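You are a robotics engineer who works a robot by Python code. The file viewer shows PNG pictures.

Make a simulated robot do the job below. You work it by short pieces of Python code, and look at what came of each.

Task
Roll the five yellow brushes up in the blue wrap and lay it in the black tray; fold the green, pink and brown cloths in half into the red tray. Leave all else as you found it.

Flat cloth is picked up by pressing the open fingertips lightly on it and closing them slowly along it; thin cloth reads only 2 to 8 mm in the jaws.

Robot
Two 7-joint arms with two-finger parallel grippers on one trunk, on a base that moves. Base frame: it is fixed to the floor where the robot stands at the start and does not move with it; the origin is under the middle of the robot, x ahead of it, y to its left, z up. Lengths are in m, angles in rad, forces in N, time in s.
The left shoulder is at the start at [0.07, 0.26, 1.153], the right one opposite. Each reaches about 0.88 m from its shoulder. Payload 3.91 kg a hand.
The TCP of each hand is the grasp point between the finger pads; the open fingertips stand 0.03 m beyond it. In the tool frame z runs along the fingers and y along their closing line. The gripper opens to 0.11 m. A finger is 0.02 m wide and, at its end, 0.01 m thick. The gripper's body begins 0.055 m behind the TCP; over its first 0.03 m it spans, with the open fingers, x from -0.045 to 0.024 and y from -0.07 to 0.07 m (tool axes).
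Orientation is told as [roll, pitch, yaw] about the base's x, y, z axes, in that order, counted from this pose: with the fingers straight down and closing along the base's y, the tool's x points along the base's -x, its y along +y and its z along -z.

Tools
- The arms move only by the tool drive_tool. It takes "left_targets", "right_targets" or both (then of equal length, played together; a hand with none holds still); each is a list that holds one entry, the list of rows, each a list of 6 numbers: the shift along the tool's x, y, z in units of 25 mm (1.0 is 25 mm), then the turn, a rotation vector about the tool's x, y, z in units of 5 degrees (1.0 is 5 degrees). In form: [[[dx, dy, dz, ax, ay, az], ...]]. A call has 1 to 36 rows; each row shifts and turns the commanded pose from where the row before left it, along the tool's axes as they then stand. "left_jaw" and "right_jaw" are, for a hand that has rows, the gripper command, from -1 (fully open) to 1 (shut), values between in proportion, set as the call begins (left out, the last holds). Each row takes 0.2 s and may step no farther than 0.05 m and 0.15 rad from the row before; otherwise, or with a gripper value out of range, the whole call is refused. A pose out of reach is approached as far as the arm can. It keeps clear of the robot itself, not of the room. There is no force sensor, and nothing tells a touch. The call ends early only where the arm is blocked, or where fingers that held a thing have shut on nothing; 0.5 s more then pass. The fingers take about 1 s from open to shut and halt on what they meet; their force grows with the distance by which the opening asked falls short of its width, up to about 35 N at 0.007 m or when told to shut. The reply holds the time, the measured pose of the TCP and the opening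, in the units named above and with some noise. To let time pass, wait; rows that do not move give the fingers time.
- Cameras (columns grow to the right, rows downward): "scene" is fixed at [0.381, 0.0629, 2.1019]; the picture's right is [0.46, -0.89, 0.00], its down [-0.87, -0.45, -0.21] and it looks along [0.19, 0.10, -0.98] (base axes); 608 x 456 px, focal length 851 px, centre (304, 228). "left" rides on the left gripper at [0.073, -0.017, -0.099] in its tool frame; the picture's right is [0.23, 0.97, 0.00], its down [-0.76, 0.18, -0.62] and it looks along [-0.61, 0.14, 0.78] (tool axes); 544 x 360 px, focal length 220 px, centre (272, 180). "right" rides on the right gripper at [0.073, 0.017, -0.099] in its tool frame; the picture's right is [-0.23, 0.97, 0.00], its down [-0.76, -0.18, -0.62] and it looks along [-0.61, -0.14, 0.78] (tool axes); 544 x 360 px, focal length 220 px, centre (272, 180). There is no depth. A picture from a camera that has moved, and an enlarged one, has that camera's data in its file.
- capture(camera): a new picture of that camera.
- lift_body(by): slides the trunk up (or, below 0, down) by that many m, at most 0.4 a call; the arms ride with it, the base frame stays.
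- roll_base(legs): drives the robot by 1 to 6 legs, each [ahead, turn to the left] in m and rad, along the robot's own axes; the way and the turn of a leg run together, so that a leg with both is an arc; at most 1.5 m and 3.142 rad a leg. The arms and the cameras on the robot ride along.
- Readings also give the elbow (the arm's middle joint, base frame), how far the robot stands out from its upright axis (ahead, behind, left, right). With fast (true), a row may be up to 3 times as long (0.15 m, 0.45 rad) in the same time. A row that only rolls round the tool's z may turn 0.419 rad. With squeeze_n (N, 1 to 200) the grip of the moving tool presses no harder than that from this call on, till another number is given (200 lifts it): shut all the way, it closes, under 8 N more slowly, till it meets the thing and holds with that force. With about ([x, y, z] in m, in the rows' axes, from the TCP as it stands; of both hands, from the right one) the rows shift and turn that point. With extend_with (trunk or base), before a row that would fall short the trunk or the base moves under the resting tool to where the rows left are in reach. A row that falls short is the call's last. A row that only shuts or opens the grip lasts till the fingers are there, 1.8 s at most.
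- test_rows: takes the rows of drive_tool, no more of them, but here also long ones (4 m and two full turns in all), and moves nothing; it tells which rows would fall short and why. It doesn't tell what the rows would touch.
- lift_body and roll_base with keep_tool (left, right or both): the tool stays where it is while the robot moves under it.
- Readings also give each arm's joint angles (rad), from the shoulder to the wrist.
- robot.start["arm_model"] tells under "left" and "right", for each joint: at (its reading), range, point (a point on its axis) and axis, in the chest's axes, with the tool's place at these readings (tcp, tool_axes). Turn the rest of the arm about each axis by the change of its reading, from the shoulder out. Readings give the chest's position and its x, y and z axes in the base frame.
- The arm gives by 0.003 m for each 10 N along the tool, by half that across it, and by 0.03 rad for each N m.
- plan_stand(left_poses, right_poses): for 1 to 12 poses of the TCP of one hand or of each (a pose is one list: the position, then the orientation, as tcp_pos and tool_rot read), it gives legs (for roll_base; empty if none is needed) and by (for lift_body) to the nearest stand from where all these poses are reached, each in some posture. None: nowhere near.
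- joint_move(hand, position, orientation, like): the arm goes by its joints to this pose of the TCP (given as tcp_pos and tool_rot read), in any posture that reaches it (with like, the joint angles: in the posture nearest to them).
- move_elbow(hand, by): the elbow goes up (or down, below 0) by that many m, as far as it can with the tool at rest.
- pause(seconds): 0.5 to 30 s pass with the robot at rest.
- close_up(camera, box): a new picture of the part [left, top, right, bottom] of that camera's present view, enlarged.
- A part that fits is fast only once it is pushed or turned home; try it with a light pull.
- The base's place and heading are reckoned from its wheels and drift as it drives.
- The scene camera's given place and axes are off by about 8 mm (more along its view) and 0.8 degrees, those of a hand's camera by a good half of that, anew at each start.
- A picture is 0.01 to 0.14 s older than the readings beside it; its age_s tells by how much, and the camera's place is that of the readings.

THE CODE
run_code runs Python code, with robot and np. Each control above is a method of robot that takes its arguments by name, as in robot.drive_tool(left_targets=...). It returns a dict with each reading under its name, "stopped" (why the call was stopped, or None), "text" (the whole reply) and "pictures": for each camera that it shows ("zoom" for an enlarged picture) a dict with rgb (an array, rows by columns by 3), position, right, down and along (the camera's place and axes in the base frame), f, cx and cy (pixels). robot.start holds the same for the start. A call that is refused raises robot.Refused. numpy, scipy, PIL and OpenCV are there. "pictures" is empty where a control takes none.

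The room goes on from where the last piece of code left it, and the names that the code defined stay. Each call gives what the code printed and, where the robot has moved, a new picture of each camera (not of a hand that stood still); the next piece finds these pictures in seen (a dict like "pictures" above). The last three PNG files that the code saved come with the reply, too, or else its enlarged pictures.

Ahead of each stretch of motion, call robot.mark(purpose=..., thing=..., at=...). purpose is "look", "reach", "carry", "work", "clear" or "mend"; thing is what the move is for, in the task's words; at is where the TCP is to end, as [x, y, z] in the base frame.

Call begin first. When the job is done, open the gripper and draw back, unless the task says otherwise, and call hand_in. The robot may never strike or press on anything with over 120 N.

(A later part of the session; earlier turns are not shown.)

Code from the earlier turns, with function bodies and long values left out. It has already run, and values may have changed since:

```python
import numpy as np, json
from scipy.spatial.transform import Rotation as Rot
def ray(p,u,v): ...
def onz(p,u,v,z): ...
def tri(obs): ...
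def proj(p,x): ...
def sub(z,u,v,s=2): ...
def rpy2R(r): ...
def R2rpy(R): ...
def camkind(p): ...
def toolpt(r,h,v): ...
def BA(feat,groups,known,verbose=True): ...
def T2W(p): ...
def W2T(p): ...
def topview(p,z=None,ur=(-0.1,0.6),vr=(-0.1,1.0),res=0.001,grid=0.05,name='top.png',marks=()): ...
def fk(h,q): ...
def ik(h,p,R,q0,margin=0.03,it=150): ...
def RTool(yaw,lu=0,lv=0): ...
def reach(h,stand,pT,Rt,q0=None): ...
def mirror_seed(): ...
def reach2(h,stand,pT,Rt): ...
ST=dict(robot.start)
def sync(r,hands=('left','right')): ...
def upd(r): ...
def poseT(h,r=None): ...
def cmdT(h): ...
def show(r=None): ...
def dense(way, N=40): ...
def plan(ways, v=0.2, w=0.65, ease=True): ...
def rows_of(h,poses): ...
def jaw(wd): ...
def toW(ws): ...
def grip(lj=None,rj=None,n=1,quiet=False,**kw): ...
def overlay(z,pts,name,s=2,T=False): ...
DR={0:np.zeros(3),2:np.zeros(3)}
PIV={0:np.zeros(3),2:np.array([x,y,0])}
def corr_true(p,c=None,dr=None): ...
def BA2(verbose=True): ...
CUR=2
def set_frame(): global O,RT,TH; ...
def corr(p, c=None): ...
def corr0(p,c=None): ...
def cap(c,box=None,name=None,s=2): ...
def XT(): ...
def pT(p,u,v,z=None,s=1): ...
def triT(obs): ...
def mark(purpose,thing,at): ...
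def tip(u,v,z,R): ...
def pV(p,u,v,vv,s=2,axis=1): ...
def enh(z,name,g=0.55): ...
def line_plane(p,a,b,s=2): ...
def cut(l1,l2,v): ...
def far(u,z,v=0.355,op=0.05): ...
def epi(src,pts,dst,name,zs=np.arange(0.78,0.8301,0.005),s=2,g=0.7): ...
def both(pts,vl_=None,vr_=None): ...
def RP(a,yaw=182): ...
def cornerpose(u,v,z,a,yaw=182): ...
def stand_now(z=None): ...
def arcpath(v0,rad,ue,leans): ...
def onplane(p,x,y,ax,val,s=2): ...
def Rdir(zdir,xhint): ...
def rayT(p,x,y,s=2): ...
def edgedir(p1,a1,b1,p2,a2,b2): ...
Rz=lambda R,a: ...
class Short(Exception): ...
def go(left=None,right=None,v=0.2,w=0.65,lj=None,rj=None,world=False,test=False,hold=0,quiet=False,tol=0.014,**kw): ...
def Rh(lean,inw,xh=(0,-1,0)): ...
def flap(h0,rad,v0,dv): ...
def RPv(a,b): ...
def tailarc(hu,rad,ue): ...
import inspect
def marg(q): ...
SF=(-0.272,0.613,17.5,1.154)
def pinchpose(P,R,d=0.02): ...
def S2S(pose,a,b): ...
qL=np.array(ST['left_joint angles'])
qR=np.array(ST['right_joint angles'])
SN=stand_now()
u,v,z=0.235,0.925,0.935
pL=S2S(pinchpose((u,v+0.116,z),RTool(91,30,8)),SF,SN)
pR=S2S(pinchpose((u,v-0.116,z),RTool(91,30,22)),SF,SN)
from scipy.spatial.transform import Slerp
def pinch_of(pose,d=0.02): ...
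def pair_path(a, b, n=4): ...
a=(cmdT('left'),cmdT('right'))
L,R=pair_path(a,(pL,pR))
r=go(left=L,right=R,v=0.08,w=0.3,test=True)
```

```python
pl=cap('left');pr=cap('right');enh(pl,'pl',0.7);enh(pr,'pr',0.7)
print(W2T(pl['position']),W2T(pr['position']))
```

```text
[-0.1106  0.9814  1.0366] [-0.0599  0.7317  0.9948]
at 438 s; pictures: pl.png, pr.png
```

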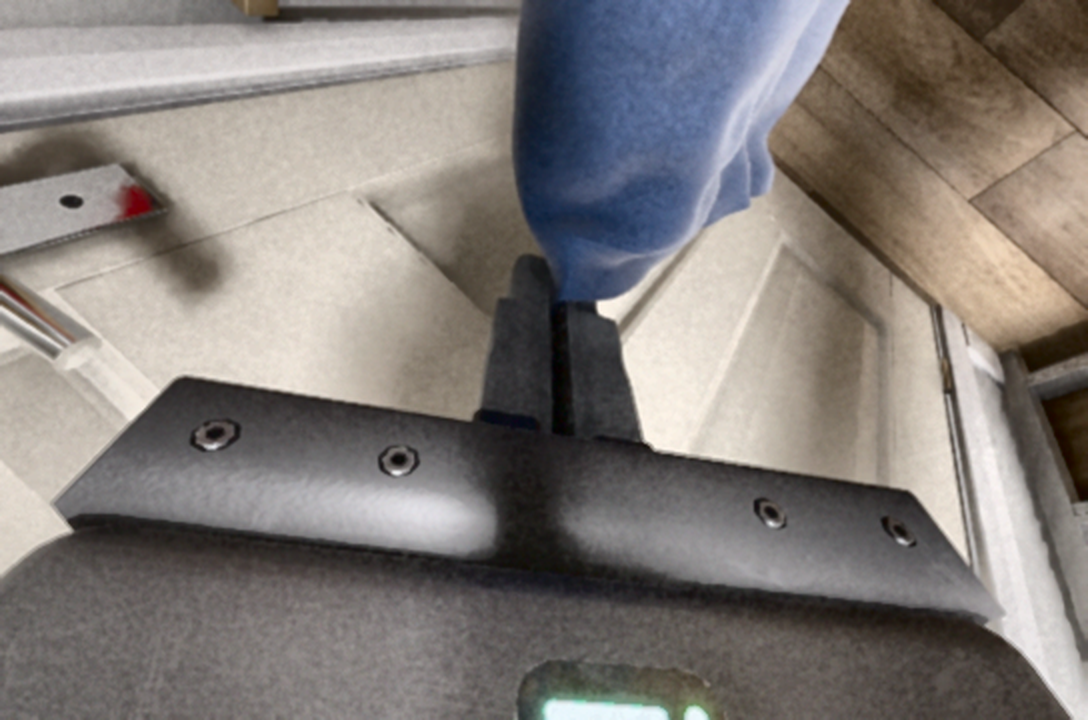

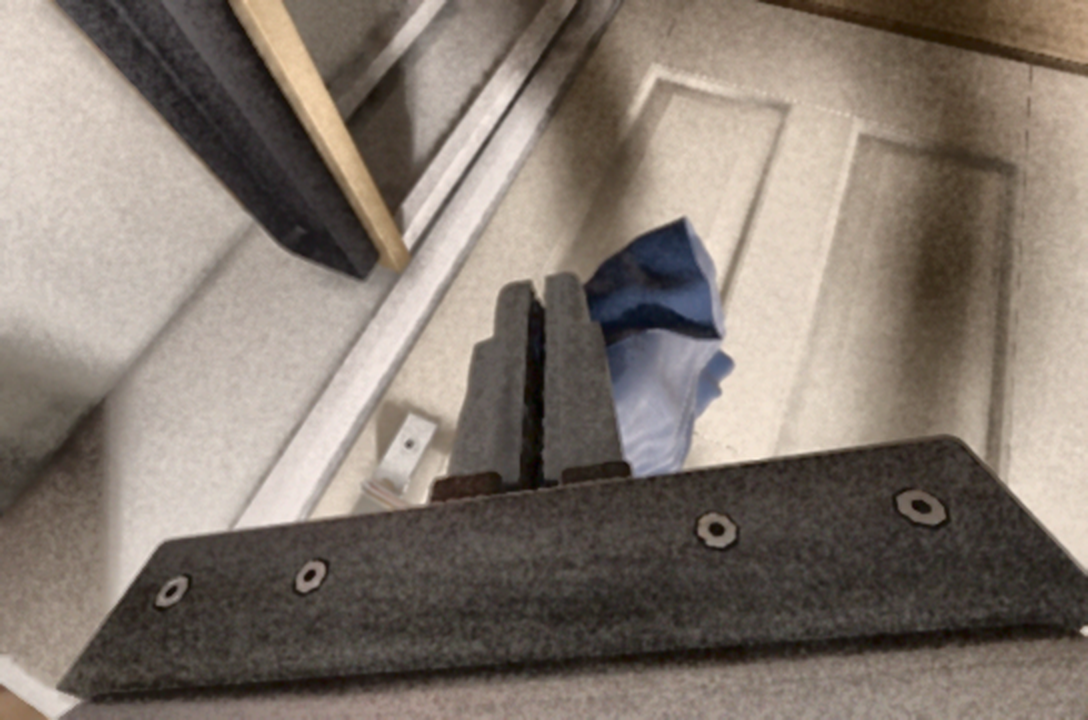

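```python
print('keyhole',triT([(pl,71/2,201/2),(pr,409/2,444/2)]))
print('plate corner',triT([(pl,163/2,208/2),(pr,438/2,423/2)]))
for vv in(1.18,1.195,1.21): print('lever end',onplane(pl,78/2,355/2,1,vv),'lever knee',onplane(pr,366/2,488/2,1,vv))
print('shelf corner',triT([(pl,277/2,14/2),(pr,408/2,262/2)]))
print('door frame',onplane(pl,0,130/2,1,1.25),onplane(pr,305/2,515/2,1,1.25))
```

```text
keyhole (array([0.1401, 1.2291, 0.9649]), array([0.0006, 0.0006]))
plate corner (array([0.1236, 1.2335, 0.9304]), array([0.0002, 0.0002]))
lever end [0.105  1.18   0.9809] lever knee [0.5182 1.18   0.8645]
lever end [0.1217 1.195  0.9765] lever knee [0.5377 1.195  0.8603]
lever end [0.1384 1.21   0.9722] lever knee [0.5571 1.21   0.8561]
shelf corner (array([0.2508, 1.2043, 0.7617]), array([0.0035, 0.0035]))
door frame [0.2778 1.25   0.9279] [0.6345 1.25   0.8814]
at 438 s; pictures: none, as the robot has not moved
```

```python
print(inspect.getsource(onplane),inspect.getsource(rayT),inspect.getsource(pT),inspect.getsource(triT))
for vv in(1.165,1.18,1.195): print('lever end',onplane(pl,78,355,1,vv),'lever knee',onplane(pr,366,488,1,vv))
print('door frame',onplane(pl,0,130,1,1.235),onplane(pr,305,515,1,1.235),onplane(pr,235,525,1,1.215))
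```

```text
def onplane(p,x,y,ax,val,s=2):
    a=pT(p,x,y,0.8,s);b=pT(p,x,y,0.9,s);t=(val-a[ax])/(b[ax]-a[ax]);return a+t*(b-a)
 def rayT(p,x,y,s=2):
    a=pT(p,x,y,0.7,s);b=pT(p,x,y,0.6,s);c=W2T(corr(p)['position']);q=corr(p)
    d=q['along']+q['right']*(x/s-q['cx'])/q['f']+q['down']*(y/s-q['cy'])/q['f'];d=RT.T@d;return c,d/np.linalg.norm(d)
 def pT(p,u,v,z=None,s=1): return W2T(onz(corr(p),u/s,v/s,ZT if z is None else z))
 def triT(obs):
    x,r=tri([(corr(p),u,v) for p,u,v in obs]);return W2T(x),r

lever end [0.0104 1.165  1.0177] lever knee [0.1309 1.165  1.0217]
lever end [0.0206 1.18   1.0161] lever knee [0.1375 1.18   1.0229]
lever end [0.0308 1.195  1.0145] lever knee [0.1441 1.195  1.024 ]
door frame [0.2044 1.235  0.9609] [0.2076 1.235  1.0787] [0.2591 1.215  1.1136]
at 438 s; pictures: none, as the robot has not moved
```

```python
r=robot.move_elbow(hand='right',by=-0.12);upd(r);print(r['stopped'])
r=robot.move_elbow(hand='left',by=0.08);upd(r);print(r['stopped'])
show()
SF=(-0.275,0.607,18.0,1.154)
for h in('left','right'): print(h,'elbow at final stand',S2S((W2T(ST[h+'_elbow']),np.eye(3)),stand_now(),SF)[0])
```

```text
None
None
t 440.6 stopped None chest z 1.1547
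  left T [-0.1049  1.071   0.9519] rpy [-30.4  -7.  109.7] w 0.0026 err mm [ 0.4 -0.9 -0.2] 0.2 deg q [ 2.19  0.44 -2.53  1.95 -0.64 -0.23 -2.07]
  right T [-0.0368  0.8441  0.9507] rpy [-31.9 -20.5 113.4] w 0.0028 err mm [ 0.7 -1.3 -0.2] 0.2 deg q [ 1.69  0.04 -1.64  1.88 -1.44 -0.56  2.13]
left elbow at final stand [-0.0513  1.109   1.337 ]
right elbow at final stand [0.2249 0.5145 1.198 ]
at 441 s; pictures: scene
```

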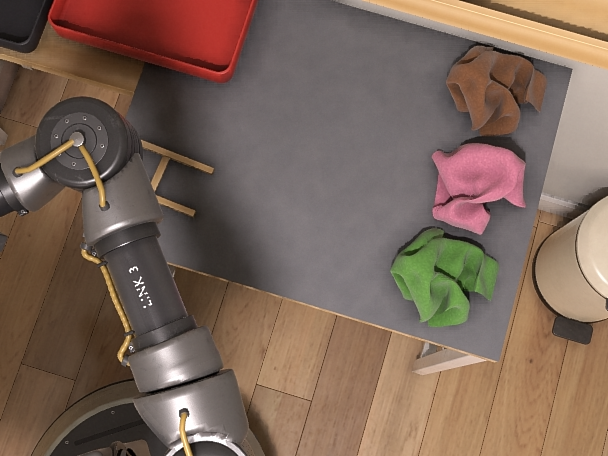

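```python
r=robot.roll_base(legs=[[0.18,-0.27]]);upd(r);sync(r)
print(r['stopped'],np.round(stand_now(),3));show();print(W2T(ST['left_elbow']),W2T(ST['right_elbow']))
pl=cap('left');pr=cap('right');enh(pl,'pl',0.7);enh(pr,'pr',0.7)
```

```text
None [-0.302  0.603 18.985  1.155]
t 443.0 stopped None chest z 1.1547
  left T [0.185  1.0399 0.9531] rpy [-30.5  -6.9  94.4] w 0.0026 err mm [0. 0. 0.] 0.0 deg q [ 2.19  0.45 -2.53  1.95 -0.64 -0.23 -2.07]
  right T [0.1912 0.8037 0.9515] rpy [-32.  -20.5  98.3] w 0.0028 err mm [0. 0. 0.] 0.0 deg q [ 1.69  0.04 -1.64  1.88 -1.44 -0.56  2.13]
[-0.0854  1.1087  1.337 ] [0.201 0.519 1.198]
at 444 s; pictures: scene, right, left, pl.png, pr.png
```

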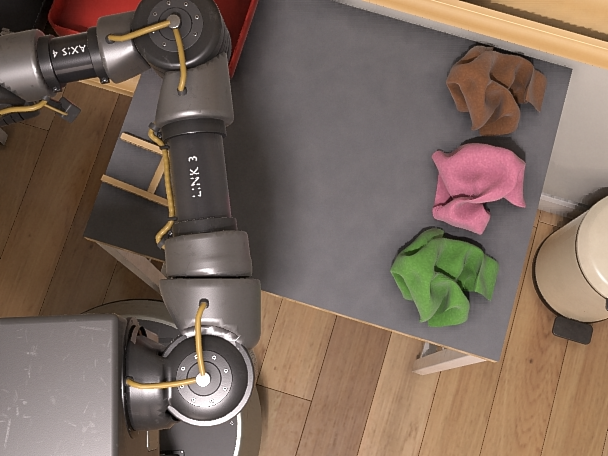

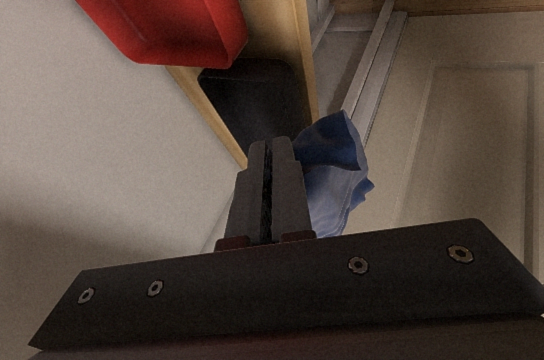

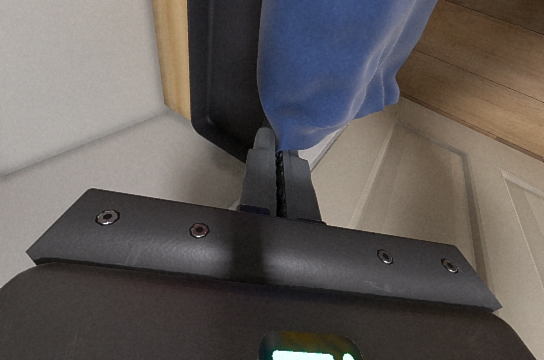

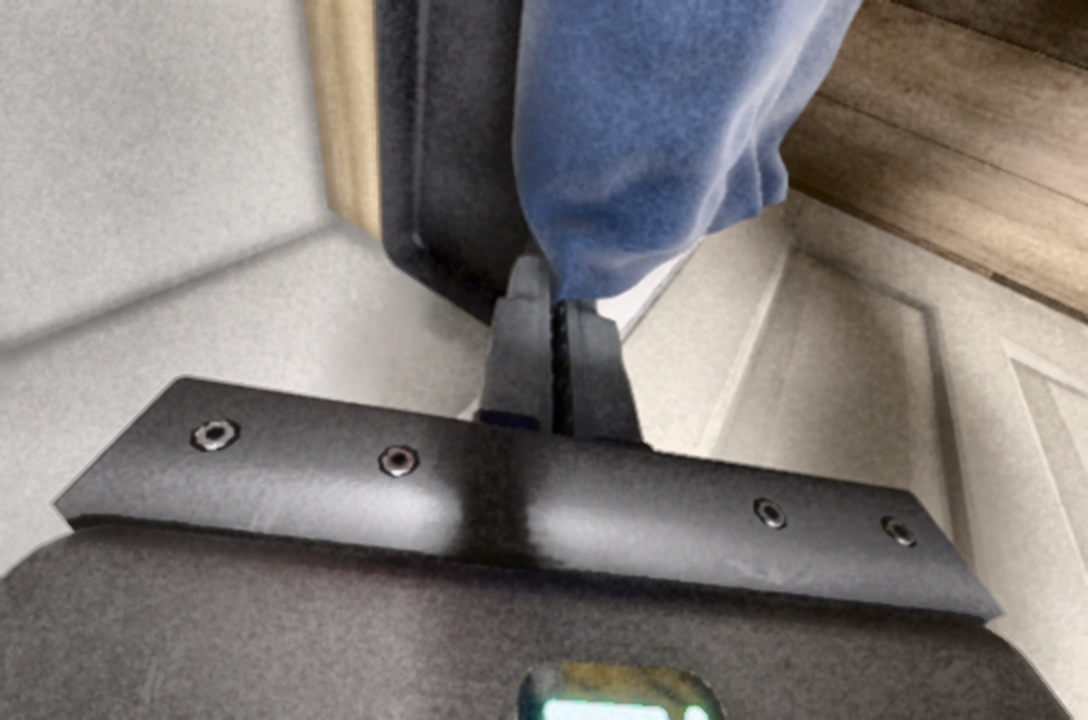

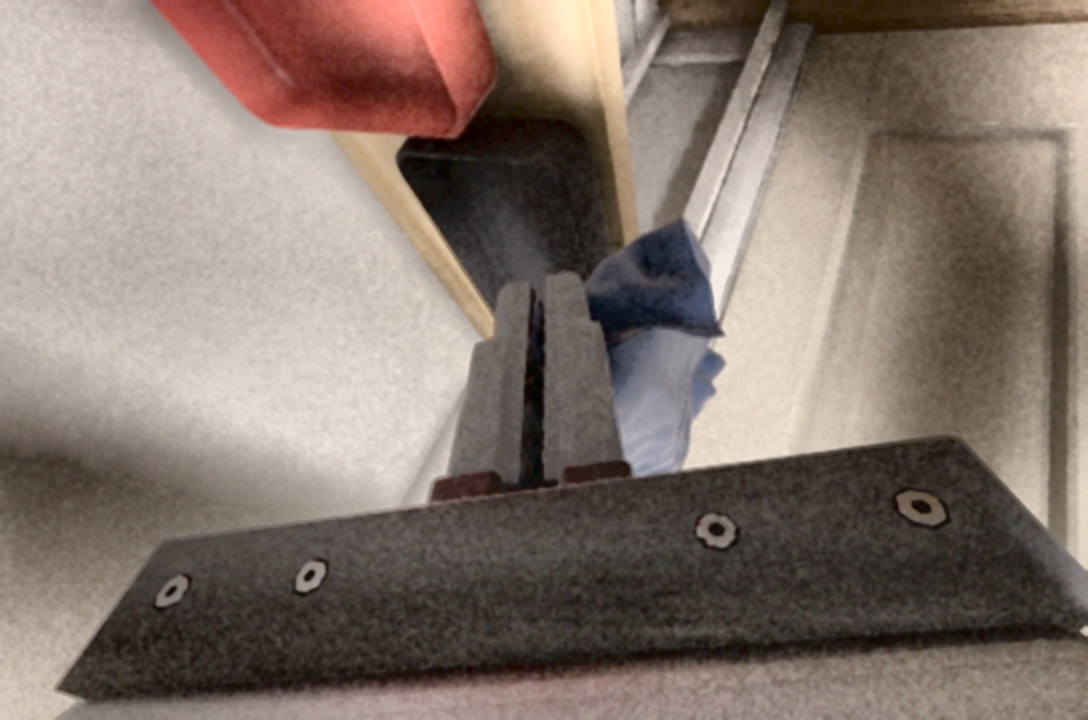

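```python
def gam(p,g=0.55):
    q=dict(p);q['rgb']=(255*(p['rgb']/255.)**g).astype(np.uint8);return q
a=topview(gam(pl),z=0.82,ur=(0.2,0.52),vr=(0.78,1.26),res=0.0005,grid=0.02,name='tl.png')
a=topview(gam(pr),z=0.82,ur=(0.2,0.52),vr=(0.68,1.16),res=0.0005,grid=0.02,name='tr.png')
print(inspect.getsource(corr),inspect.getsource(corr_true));print(DR,PIV,CUR)
```

```text
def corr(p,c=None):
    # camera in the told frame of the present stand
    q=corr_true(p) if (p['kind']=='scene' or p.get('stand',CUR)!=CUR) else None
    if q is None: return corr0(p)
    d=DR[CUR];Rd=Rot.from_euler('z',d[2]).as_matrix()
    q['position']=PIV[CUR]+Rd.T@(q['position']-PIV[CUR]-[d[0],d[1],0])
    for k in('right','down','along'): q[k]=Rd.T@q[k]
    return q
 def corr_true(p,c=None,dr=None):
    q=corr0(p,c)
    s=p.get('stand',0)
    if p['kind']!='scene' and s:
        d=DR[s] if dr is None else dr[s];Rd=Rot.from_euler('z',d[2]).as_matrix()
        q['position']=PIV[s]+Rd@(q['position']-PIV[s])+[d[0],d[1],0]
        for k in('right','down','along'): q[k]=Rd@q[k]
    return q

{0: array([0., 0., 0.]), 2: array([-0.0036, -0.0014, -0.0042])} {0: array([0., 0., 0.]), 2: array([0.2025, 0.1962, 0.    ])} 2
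at 444 s; pictures: tl.png, tr.png
```

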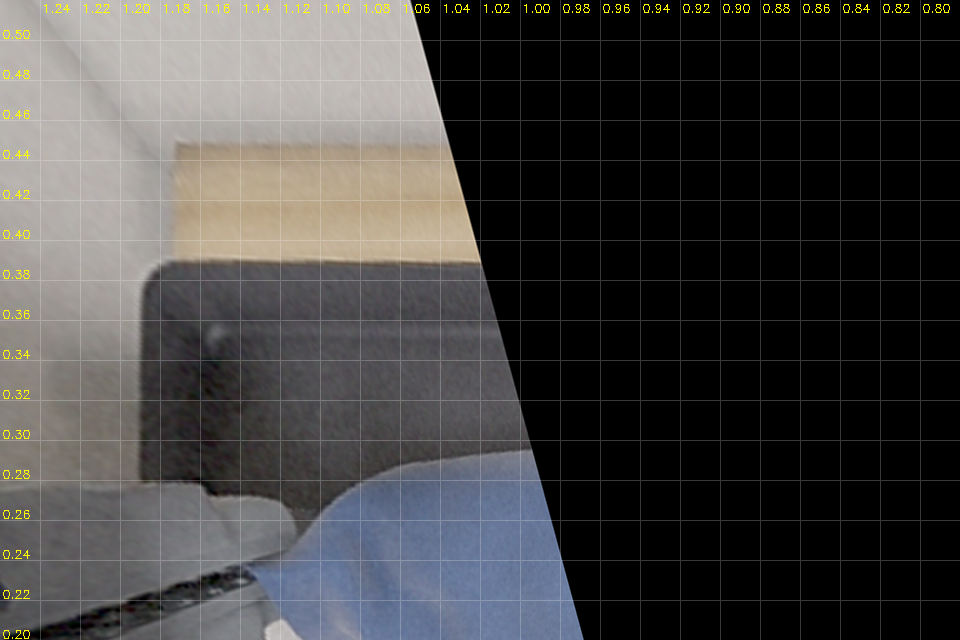

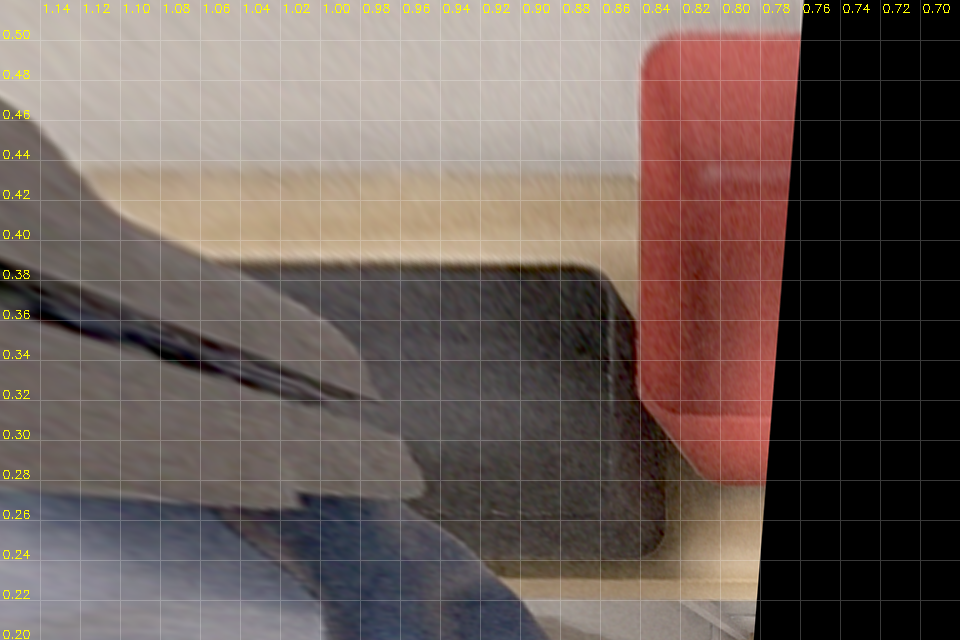

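```python
print(triT([(pl,787/2,197/2),(pr,733/2,365/2)]),triT([(pl,787/2,197/2),(pr,713/2,348/2)]))
print('pinch',pinch_of(poseT('left')),pinch_of(poseT('right')))
for vv in(0.83,0.85,0.87): print('right tail corner',onplane(pr,685,218,1,vv),onplane(pr,722,335,1,vv))
for zz in(0.783,): print('floor far edge',pT(pl,418,235,zz,2),pT(pl,425,20,zz,2))
def pair(u,v,z,lu=30,lvl=18,lvr=22,d=0.232):
    return pinchpose((u,v+d/2,z),RTool(91,lu,lvl)),pinchpose((u,v-d/2,z),RTool(91,lu,lvr))
a=(cmdT('left'),cmdT('right'))
L1,R1=pair_path(a,pair(0.30,1.0,0.935),3)
for P in[(0.37,1.018,0.915),(0.385,1.02,0.885)]:
    l,r_=pair(*P);L1.append(l);R1.append(r_)
r=go(left=L1,right=R1,v=0.1,w=0.3,test=True)
```

```text
(array([0.1544, 1.0208, 0.8245]), array([0.004, 0.004])) (array([0.1628, 1.0217, 0.8154]), array([0.0129, 0.0129]))
pinch [0.195  1.0427 0.936 ] [0.2009 0.8111 0.9356]
right tail corner [0.1803 0.83   0.869 ] [0.1554 0.83   0.914 ]
right tail corner [0.186 0.85  0.85 ] [0.1572 0.85   0.9021]
right tail corner [0.1917 0.87   0.8311] [0.159  0.87   0.8903]
floor far edge [0.3866 1.1801 0.783 ] [0.386  1.0281 0.783 ]
13 rows: every row is in reach
at 447 s; pictures: scene
```

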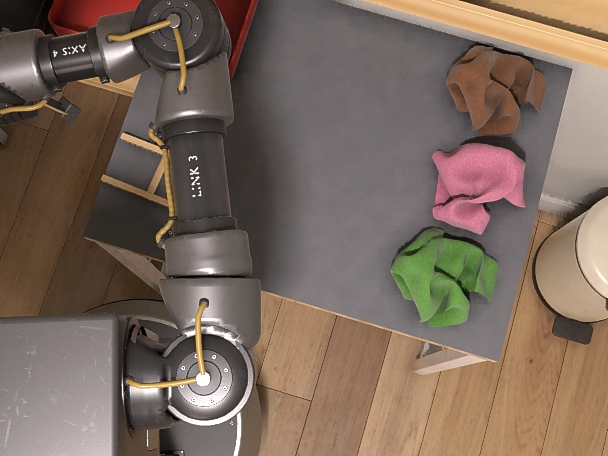

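```python
a=(cmdT('left'),cmdT('right'))
L1,R1=pair_path(a,pair(0.30,1.0,0.938),3)
L2=[];R2=[]
for P in[(0.375,1.018,0.925),(0.40,1.02,0.905)]:
    l,r_=pair(*P);L2.append(l);R2.append(r_)
L3=[];R3=[]
for P in[(0.385,1.02,0.875,30,18,22,0.232),(0.35,1.02,0.84,28,17,21,0.231),(0.322,1.02,0.817,25,16,19,0.229),(0.315,1.02,0.808,24,16,18,0.224)]:
    l,r_=pair(*P);L3.append(l);R3.append(r_)
r=go(left=L1+L2+L3,right=R1+R2+R3,v=0.1,w=0.3,test=True)
if 'every row' in r['text']:
    go(left=L1,right=R1,v=0.1,w=0.3);el,er=W2T(ST['left_elbow']),W2T(ST['right_elbow']);print(el,er)
    if el[1]<1.15 and er[2]<1.215:
        go(left=L2,right=R2,v=0.08,w=0.3);print(W2T(ST['left_elbow']),W2T(ST['right_elbow']))
    pl=cap('left');pr=cap('right');enh(pl,'pl',0.7);enh(pr,'pr',0.7)
```

```text
20 rows: every row is in reach
t 450.5 stopped None chest z 1.1553
  left T [0.2912 1.1103 0.9534] rpy [-31.  -16.7  95.4] w 0.0026 err mm [ 1.   0.2 -1. ] 0.3 deg q [ 1.91  0.44 -2.19  1.4  -0.92 -0.18 -2.49]
  right T [0.2913 0.8766 0.9527] rpy [-31.7 -20.3  97.1] w 0.0028 err mm [ 1.1 -0.3 -1.2] 0.3 deg q [ 1.71 -0.06 -1.74  1.33 -1.12 -0.39  1.66]
[-0.0429  1.1126  1.255 ] [0.1867 0.5503 1.204 ]
t 452.8 stopped None chest z 1.1553
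  left T [0.3914 1.1299 0.9205] rpy [-31.1 -16.7  95.5] w 0.0026 err mm [ 1.2 -0.2 -0.9] 0.2 deg q [ 1.69  0.14 -2.27  0.63 -0.8   0.15 -2.74]
  right T [0.3916 0.8972 0.92  ] rpy [-31.8 -20.3  97.1] w 0.0028 err mm [ 1.4  0.3 -0.9] 0.2 deg q [ 1.62 -0.18 -1.83  0.74 -0.9  -0.17  1.26]
[0.0291 1.0222 1.18  ] [0.1669 0.5898 1.164 ]
at 453 s; pictures: scene, right, left, pl.png, pr.png
```

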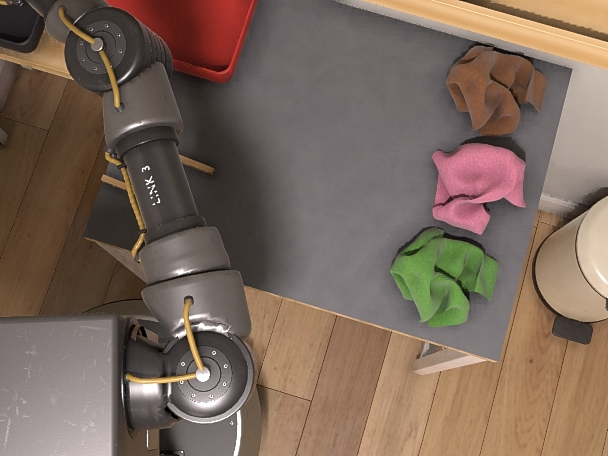

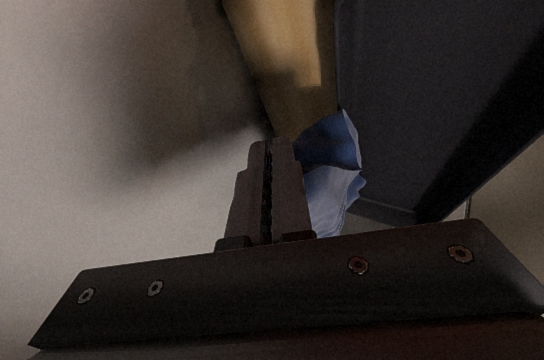

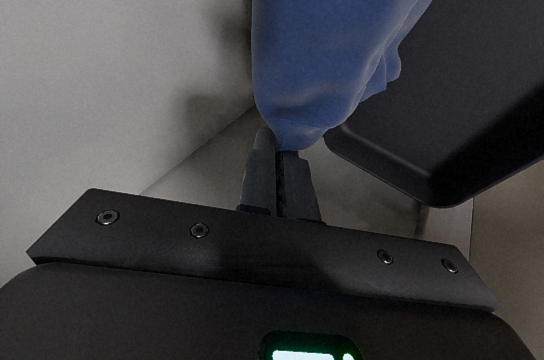

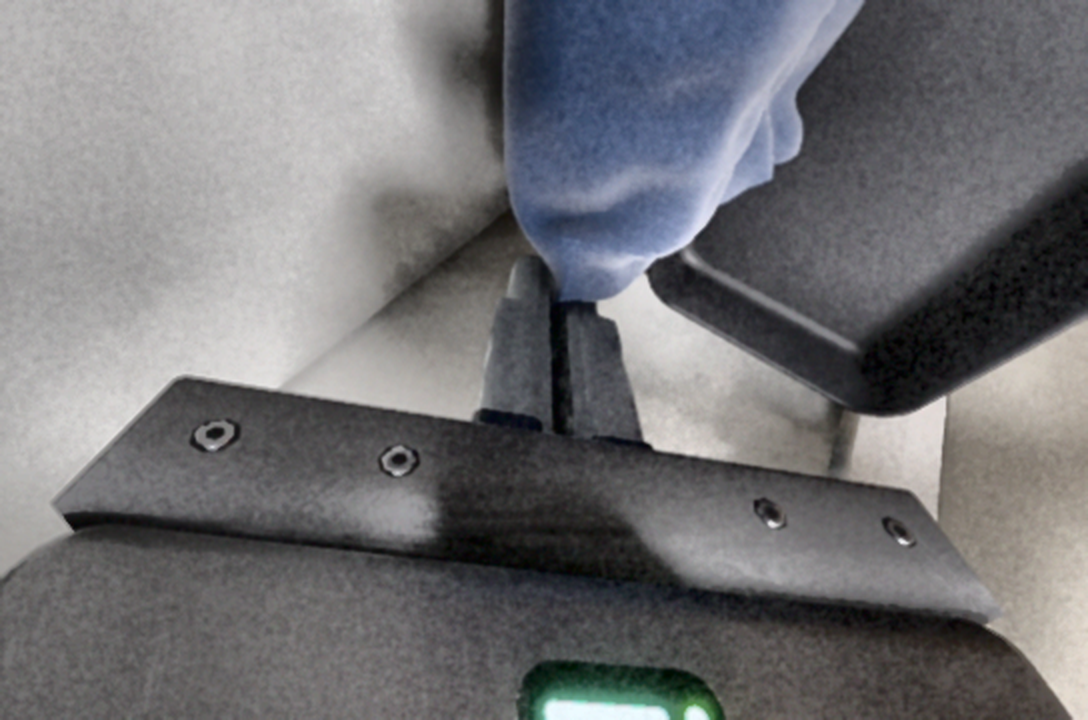

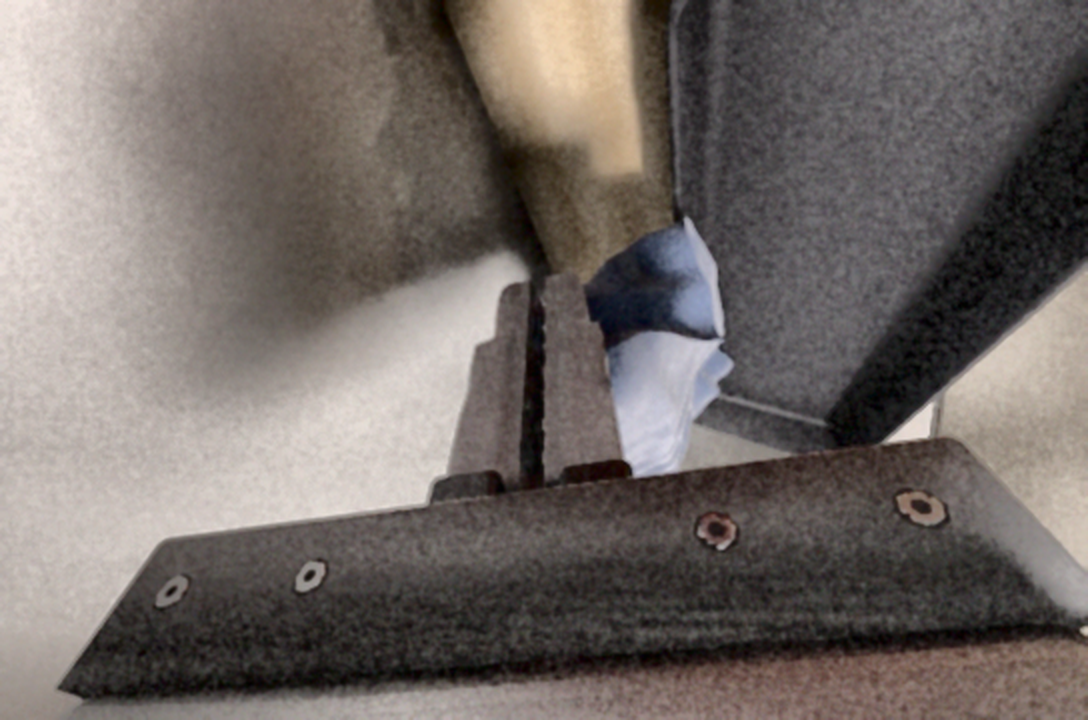

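```python
print(triT([(pl,690/2,256/2),(pr,719/2,397/2)]),triT([(pl,858/2,352/2),(pr,830/2,425/2)]))
print('rim',pT(pl,650,272,0.82,2),pT(pl,890,415,0.82,2),pT(pl,1085,325,0.82,2),pT(pr,1085,262,0.82,2),pT(pr,672,30,0.82,2))
L3=[];R3=[]
for P in[(0.388,1.02,0.875,30,18,22,0.232),(0.355,1.02,0.842,28,17,21,0.231),(0.328,1.02,0.822,25,16,19,0.229)]:
    l,r_=pair(*P);L3.append(l);R3.append(r_)
go(left=L3,right=R3,v=0.06,w=0.3);print(W2T(ST['left_elbow']),W2T(ST['right_elbow']))
pl=cap('left');pr=cap('right');enh(pl,'pl',0.7);enh(pr,'pr',0.7)
```

```text
(array([0.3735, 1.1796, 0.7924]), array([0.0048, 0.0048])) (array([0.2839, 1.1865, 0.7875]), array([0.0009, 0.0009]))
rim [0.3893 1.1778 0.82  ] [0.2678 1.1827 0.82  ] [0.2617 1.1147 0.82  ] [0.2639 0.9435 0.82  ] [0.3878 0.8694 0.82  ]
t 455.4 stopped None chest z 1.1548
  left T [0.3205 1.1293 0.8381] rpy [-25.9 -15.3  94.6] w 0.0026 err mm [ 0.9  0.1 -1.3] 0.3 deg q [ 1.66  0.32 -2.24  1.02 -0.78 -0.06 -2.63]
  right T [0.3215 0.8994 0.8379] rpy [-26.1 -18.   95.2] w 0.0028 err mm [ 1.7  0.2 -1.2] 0.2 deg q [ 1.51 -0.19 -1.85  0.9  -0.93 -0.27  1.39]
[-0.0023  1.0803  1.168 ] [0.1634 0.5925 1.124 ]
at 456 s; pictures: scene, right, left, pl.png, pr.png
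```

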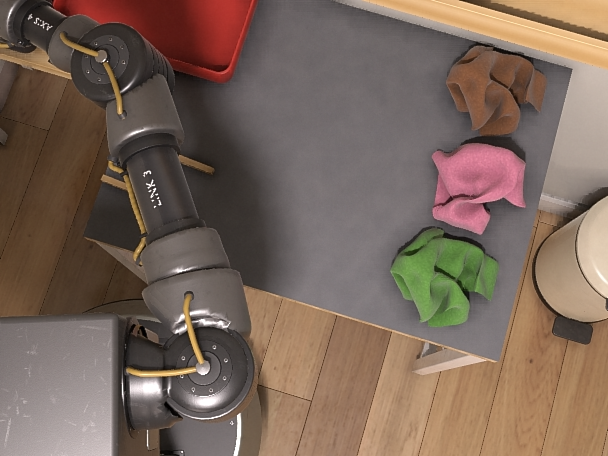

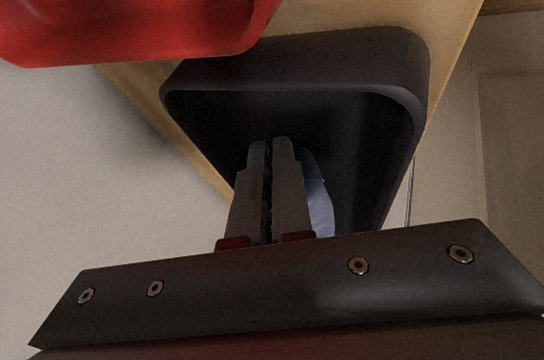

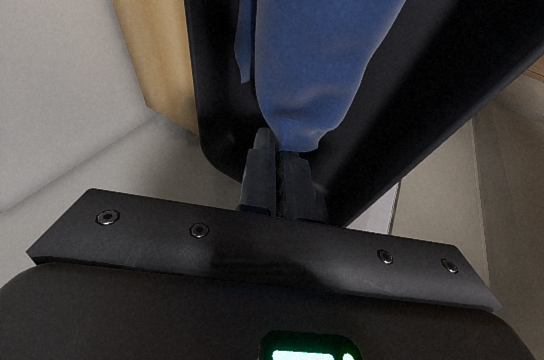

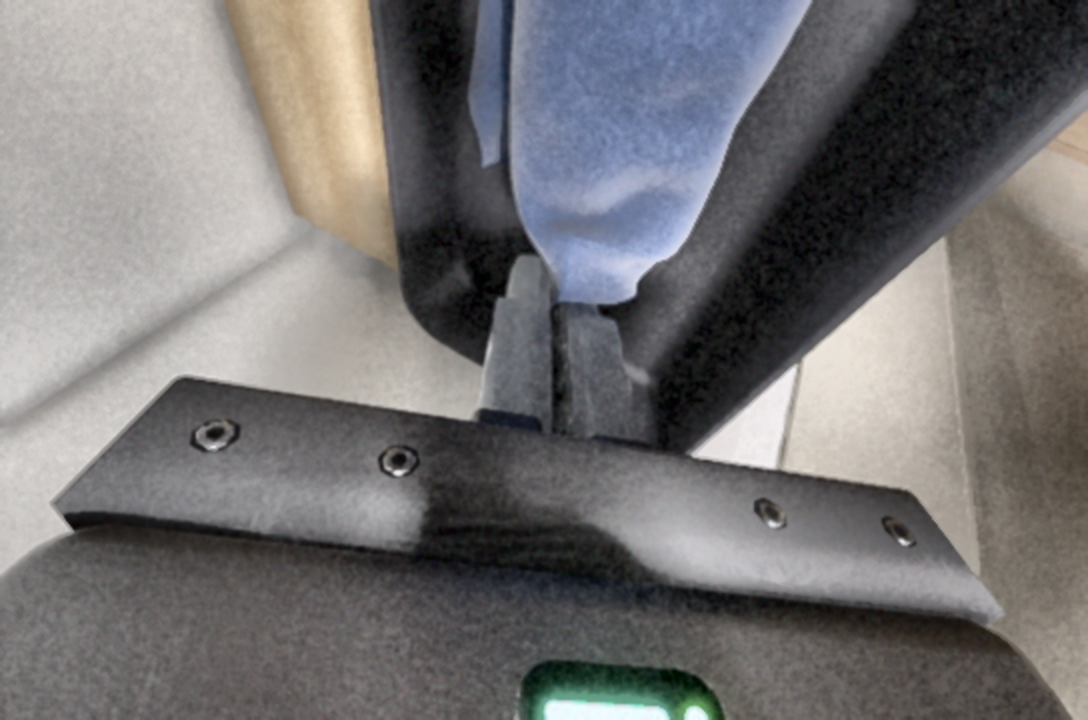

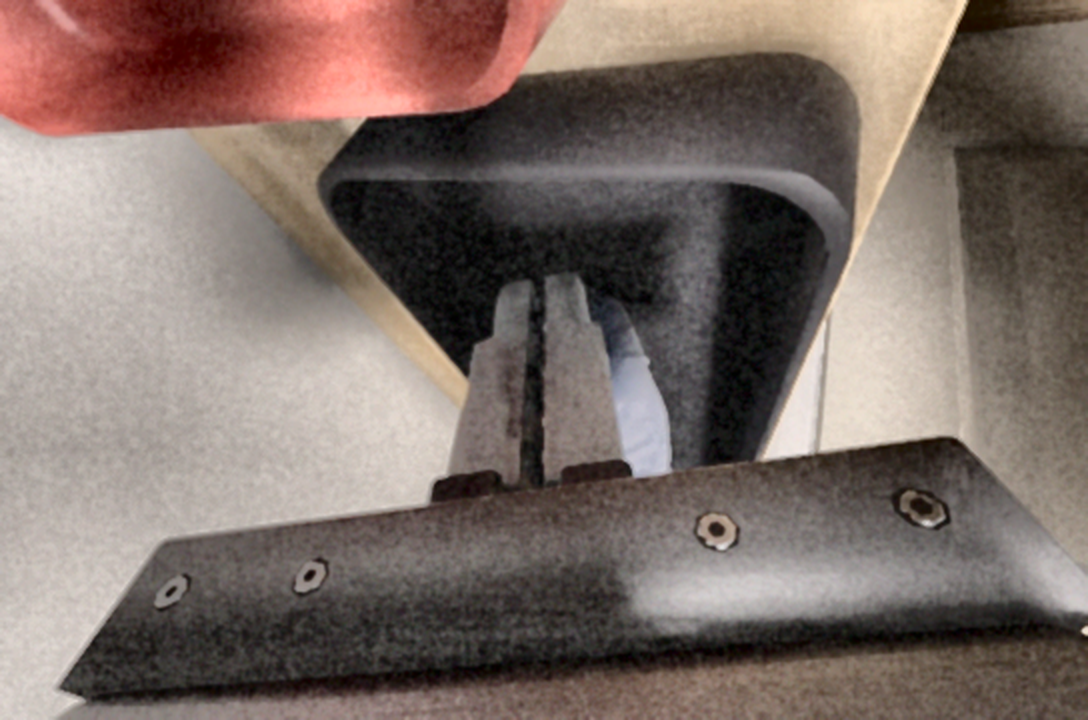

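```python
l,r_=pair(0.321,1.02,0.809,22,15,17,0.224)
go(left=[l],right=[r_],v=0.04,w=0.3)
mark('clear','blue wrap with the five yellow brushes',(0.29,1.02,0.92))
grip(lj=0.026,rj=0.026,n=3,squeeze_n=200)
l1,r1=pair(0.321,1.02,0.813,22,15,17,0.250);l2,r2=pair(0.312,1.018,0.845,23,15,18,0.256);l3,r3=pair(0.285,1.005,0.905,26,15,20,0.25)
go(left=[l1,l2,l3],right=[r1,r2,r3],v=[0.04,0.07,0.12],w=0.3);print(W2T(ST['left_elbow']),W2T(ST['right_elbow']))
pl=cap('left');pr=cap('right');enh(pl,'pl',0.7);enh(pr,'pr',0.7)
```

```text
t 456.6 stopped None chest z 1.1548
  left T [0.3144 1.1274 0.8259] rpy [-22.7 -14.6  93.8] w 0.0026 err mm [ 0.8  0.5 -1. ] 0.4 deg q [ 1.64  0.3  -2.25  0.97 -0.81 -0.   -2.65]
  right T [0.3139 0.9024 0.826 ] rpy [-23.1 -16.1  94.4] w 0.0028 err mm [ 0.3  0.1 -0.7] 0.2 deg q [ 1.49 -0.24 -1.85  0.8  -0.97 -0.2   1.36]
t 457.8 stopped None chest z 1.1548
  left T [0.3147 1.1274 0.8256] rpy [-22.7 -14.6  93.6] w 0.0256 err mm [ 1.1  0.5 -1.3] 0.4 deg q [ 1.64  0.3  -2.25  0.97 -0.81  0.   -2.65]
  right T [0.3145 0.9023 0.8257] rpy [-23.1 -16.1  94.4] w 0.0258 err mm [ 0.9  0.  -1. ] 0.2 deg q [ 1.49 -0.24 -1.85  0.79 -0.96 -0.2   1.35]
t 459.9 stopped None chest z 1.1544
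  left T [0.2776 1.1253 0.9218] rpy [-26.7 -14.4  94.4] w 0.0256 err mm [ 1.3  0.3 -0.5] 0.4 deg q [ 1.86  0.47 -2.19  1.36 -0.91 -0.12 -2.54]
  right T [0.2774 0.8735 0.9213] rpy [-27.4 -18.7  95.6] w 0.0258 err mm [ 1.   0.1 -0.5] 0.2 deg q [ 1.66 -0.07 -1.74  1.31 -1.14 -0.36  1.66]
[-0.0461  1.1224  1.237 ] [0.1867 0.5554 1.184 ]
at 460 s; pictures: scene, right, left, pl.png, pr.png
```

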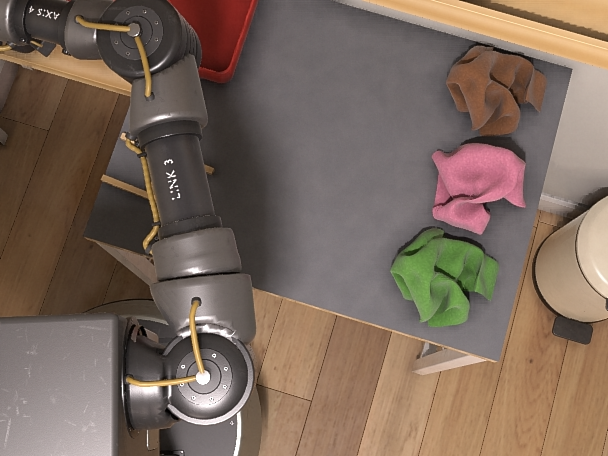

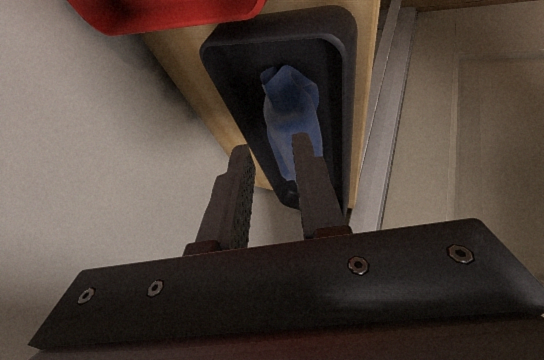

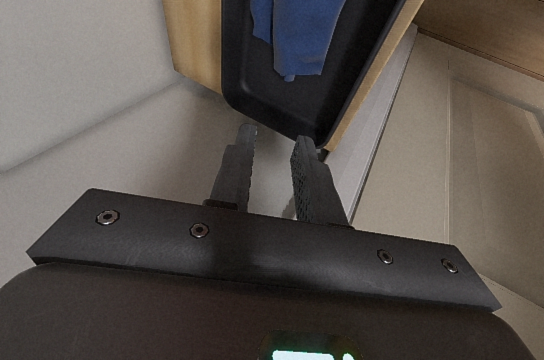

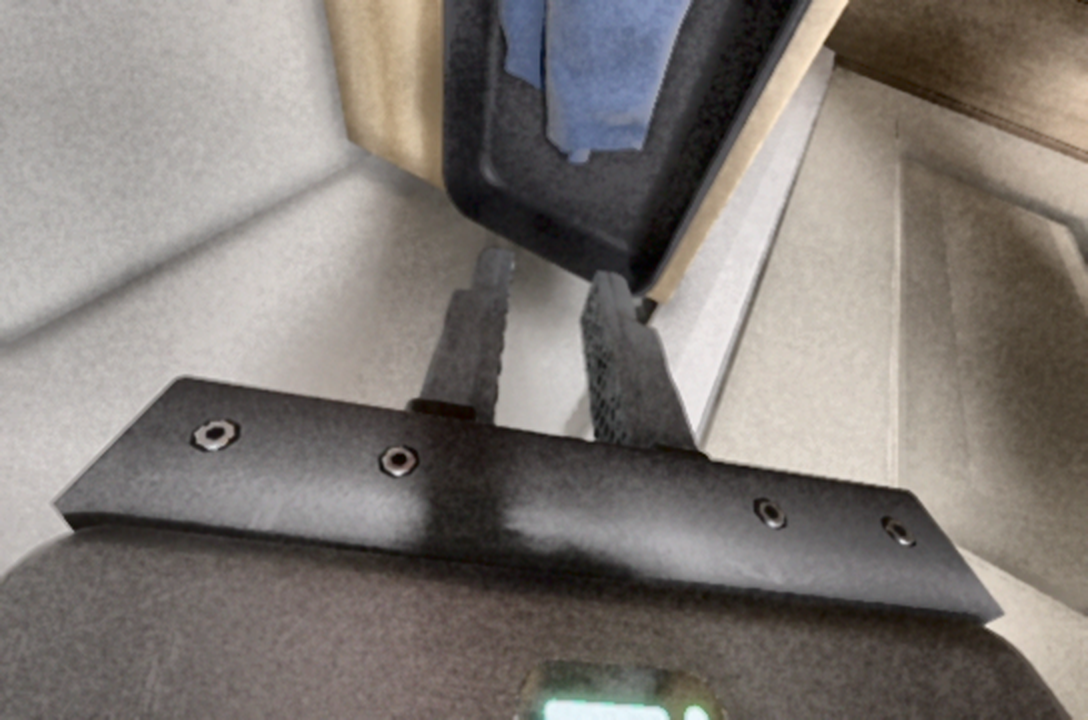

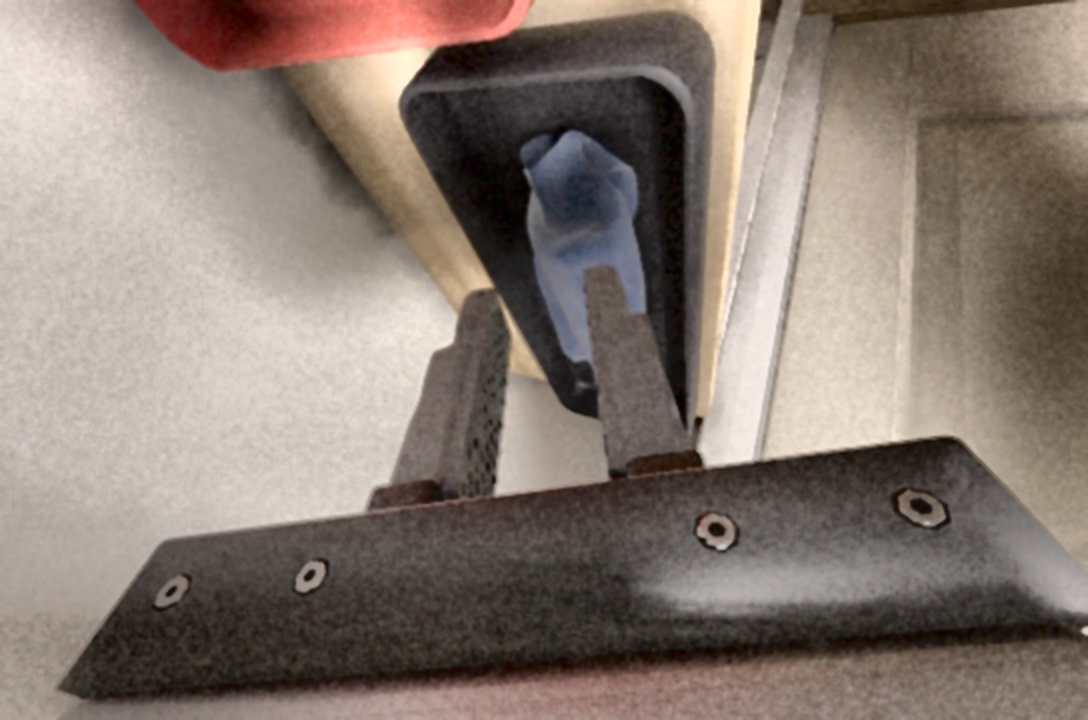

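```python
pg=cap('scene',[375,215,515,335]);pp=cap('scene',[415,130,545,240]);pb=cap('scene',[430,35,560,145])
enh(pg,'pg',0.75);enh(pp,'pp',0.9);enh(pb,'pb',0.6)
```

```text
at 460 s; pictures: pg.png, pp.png, pb.png
```

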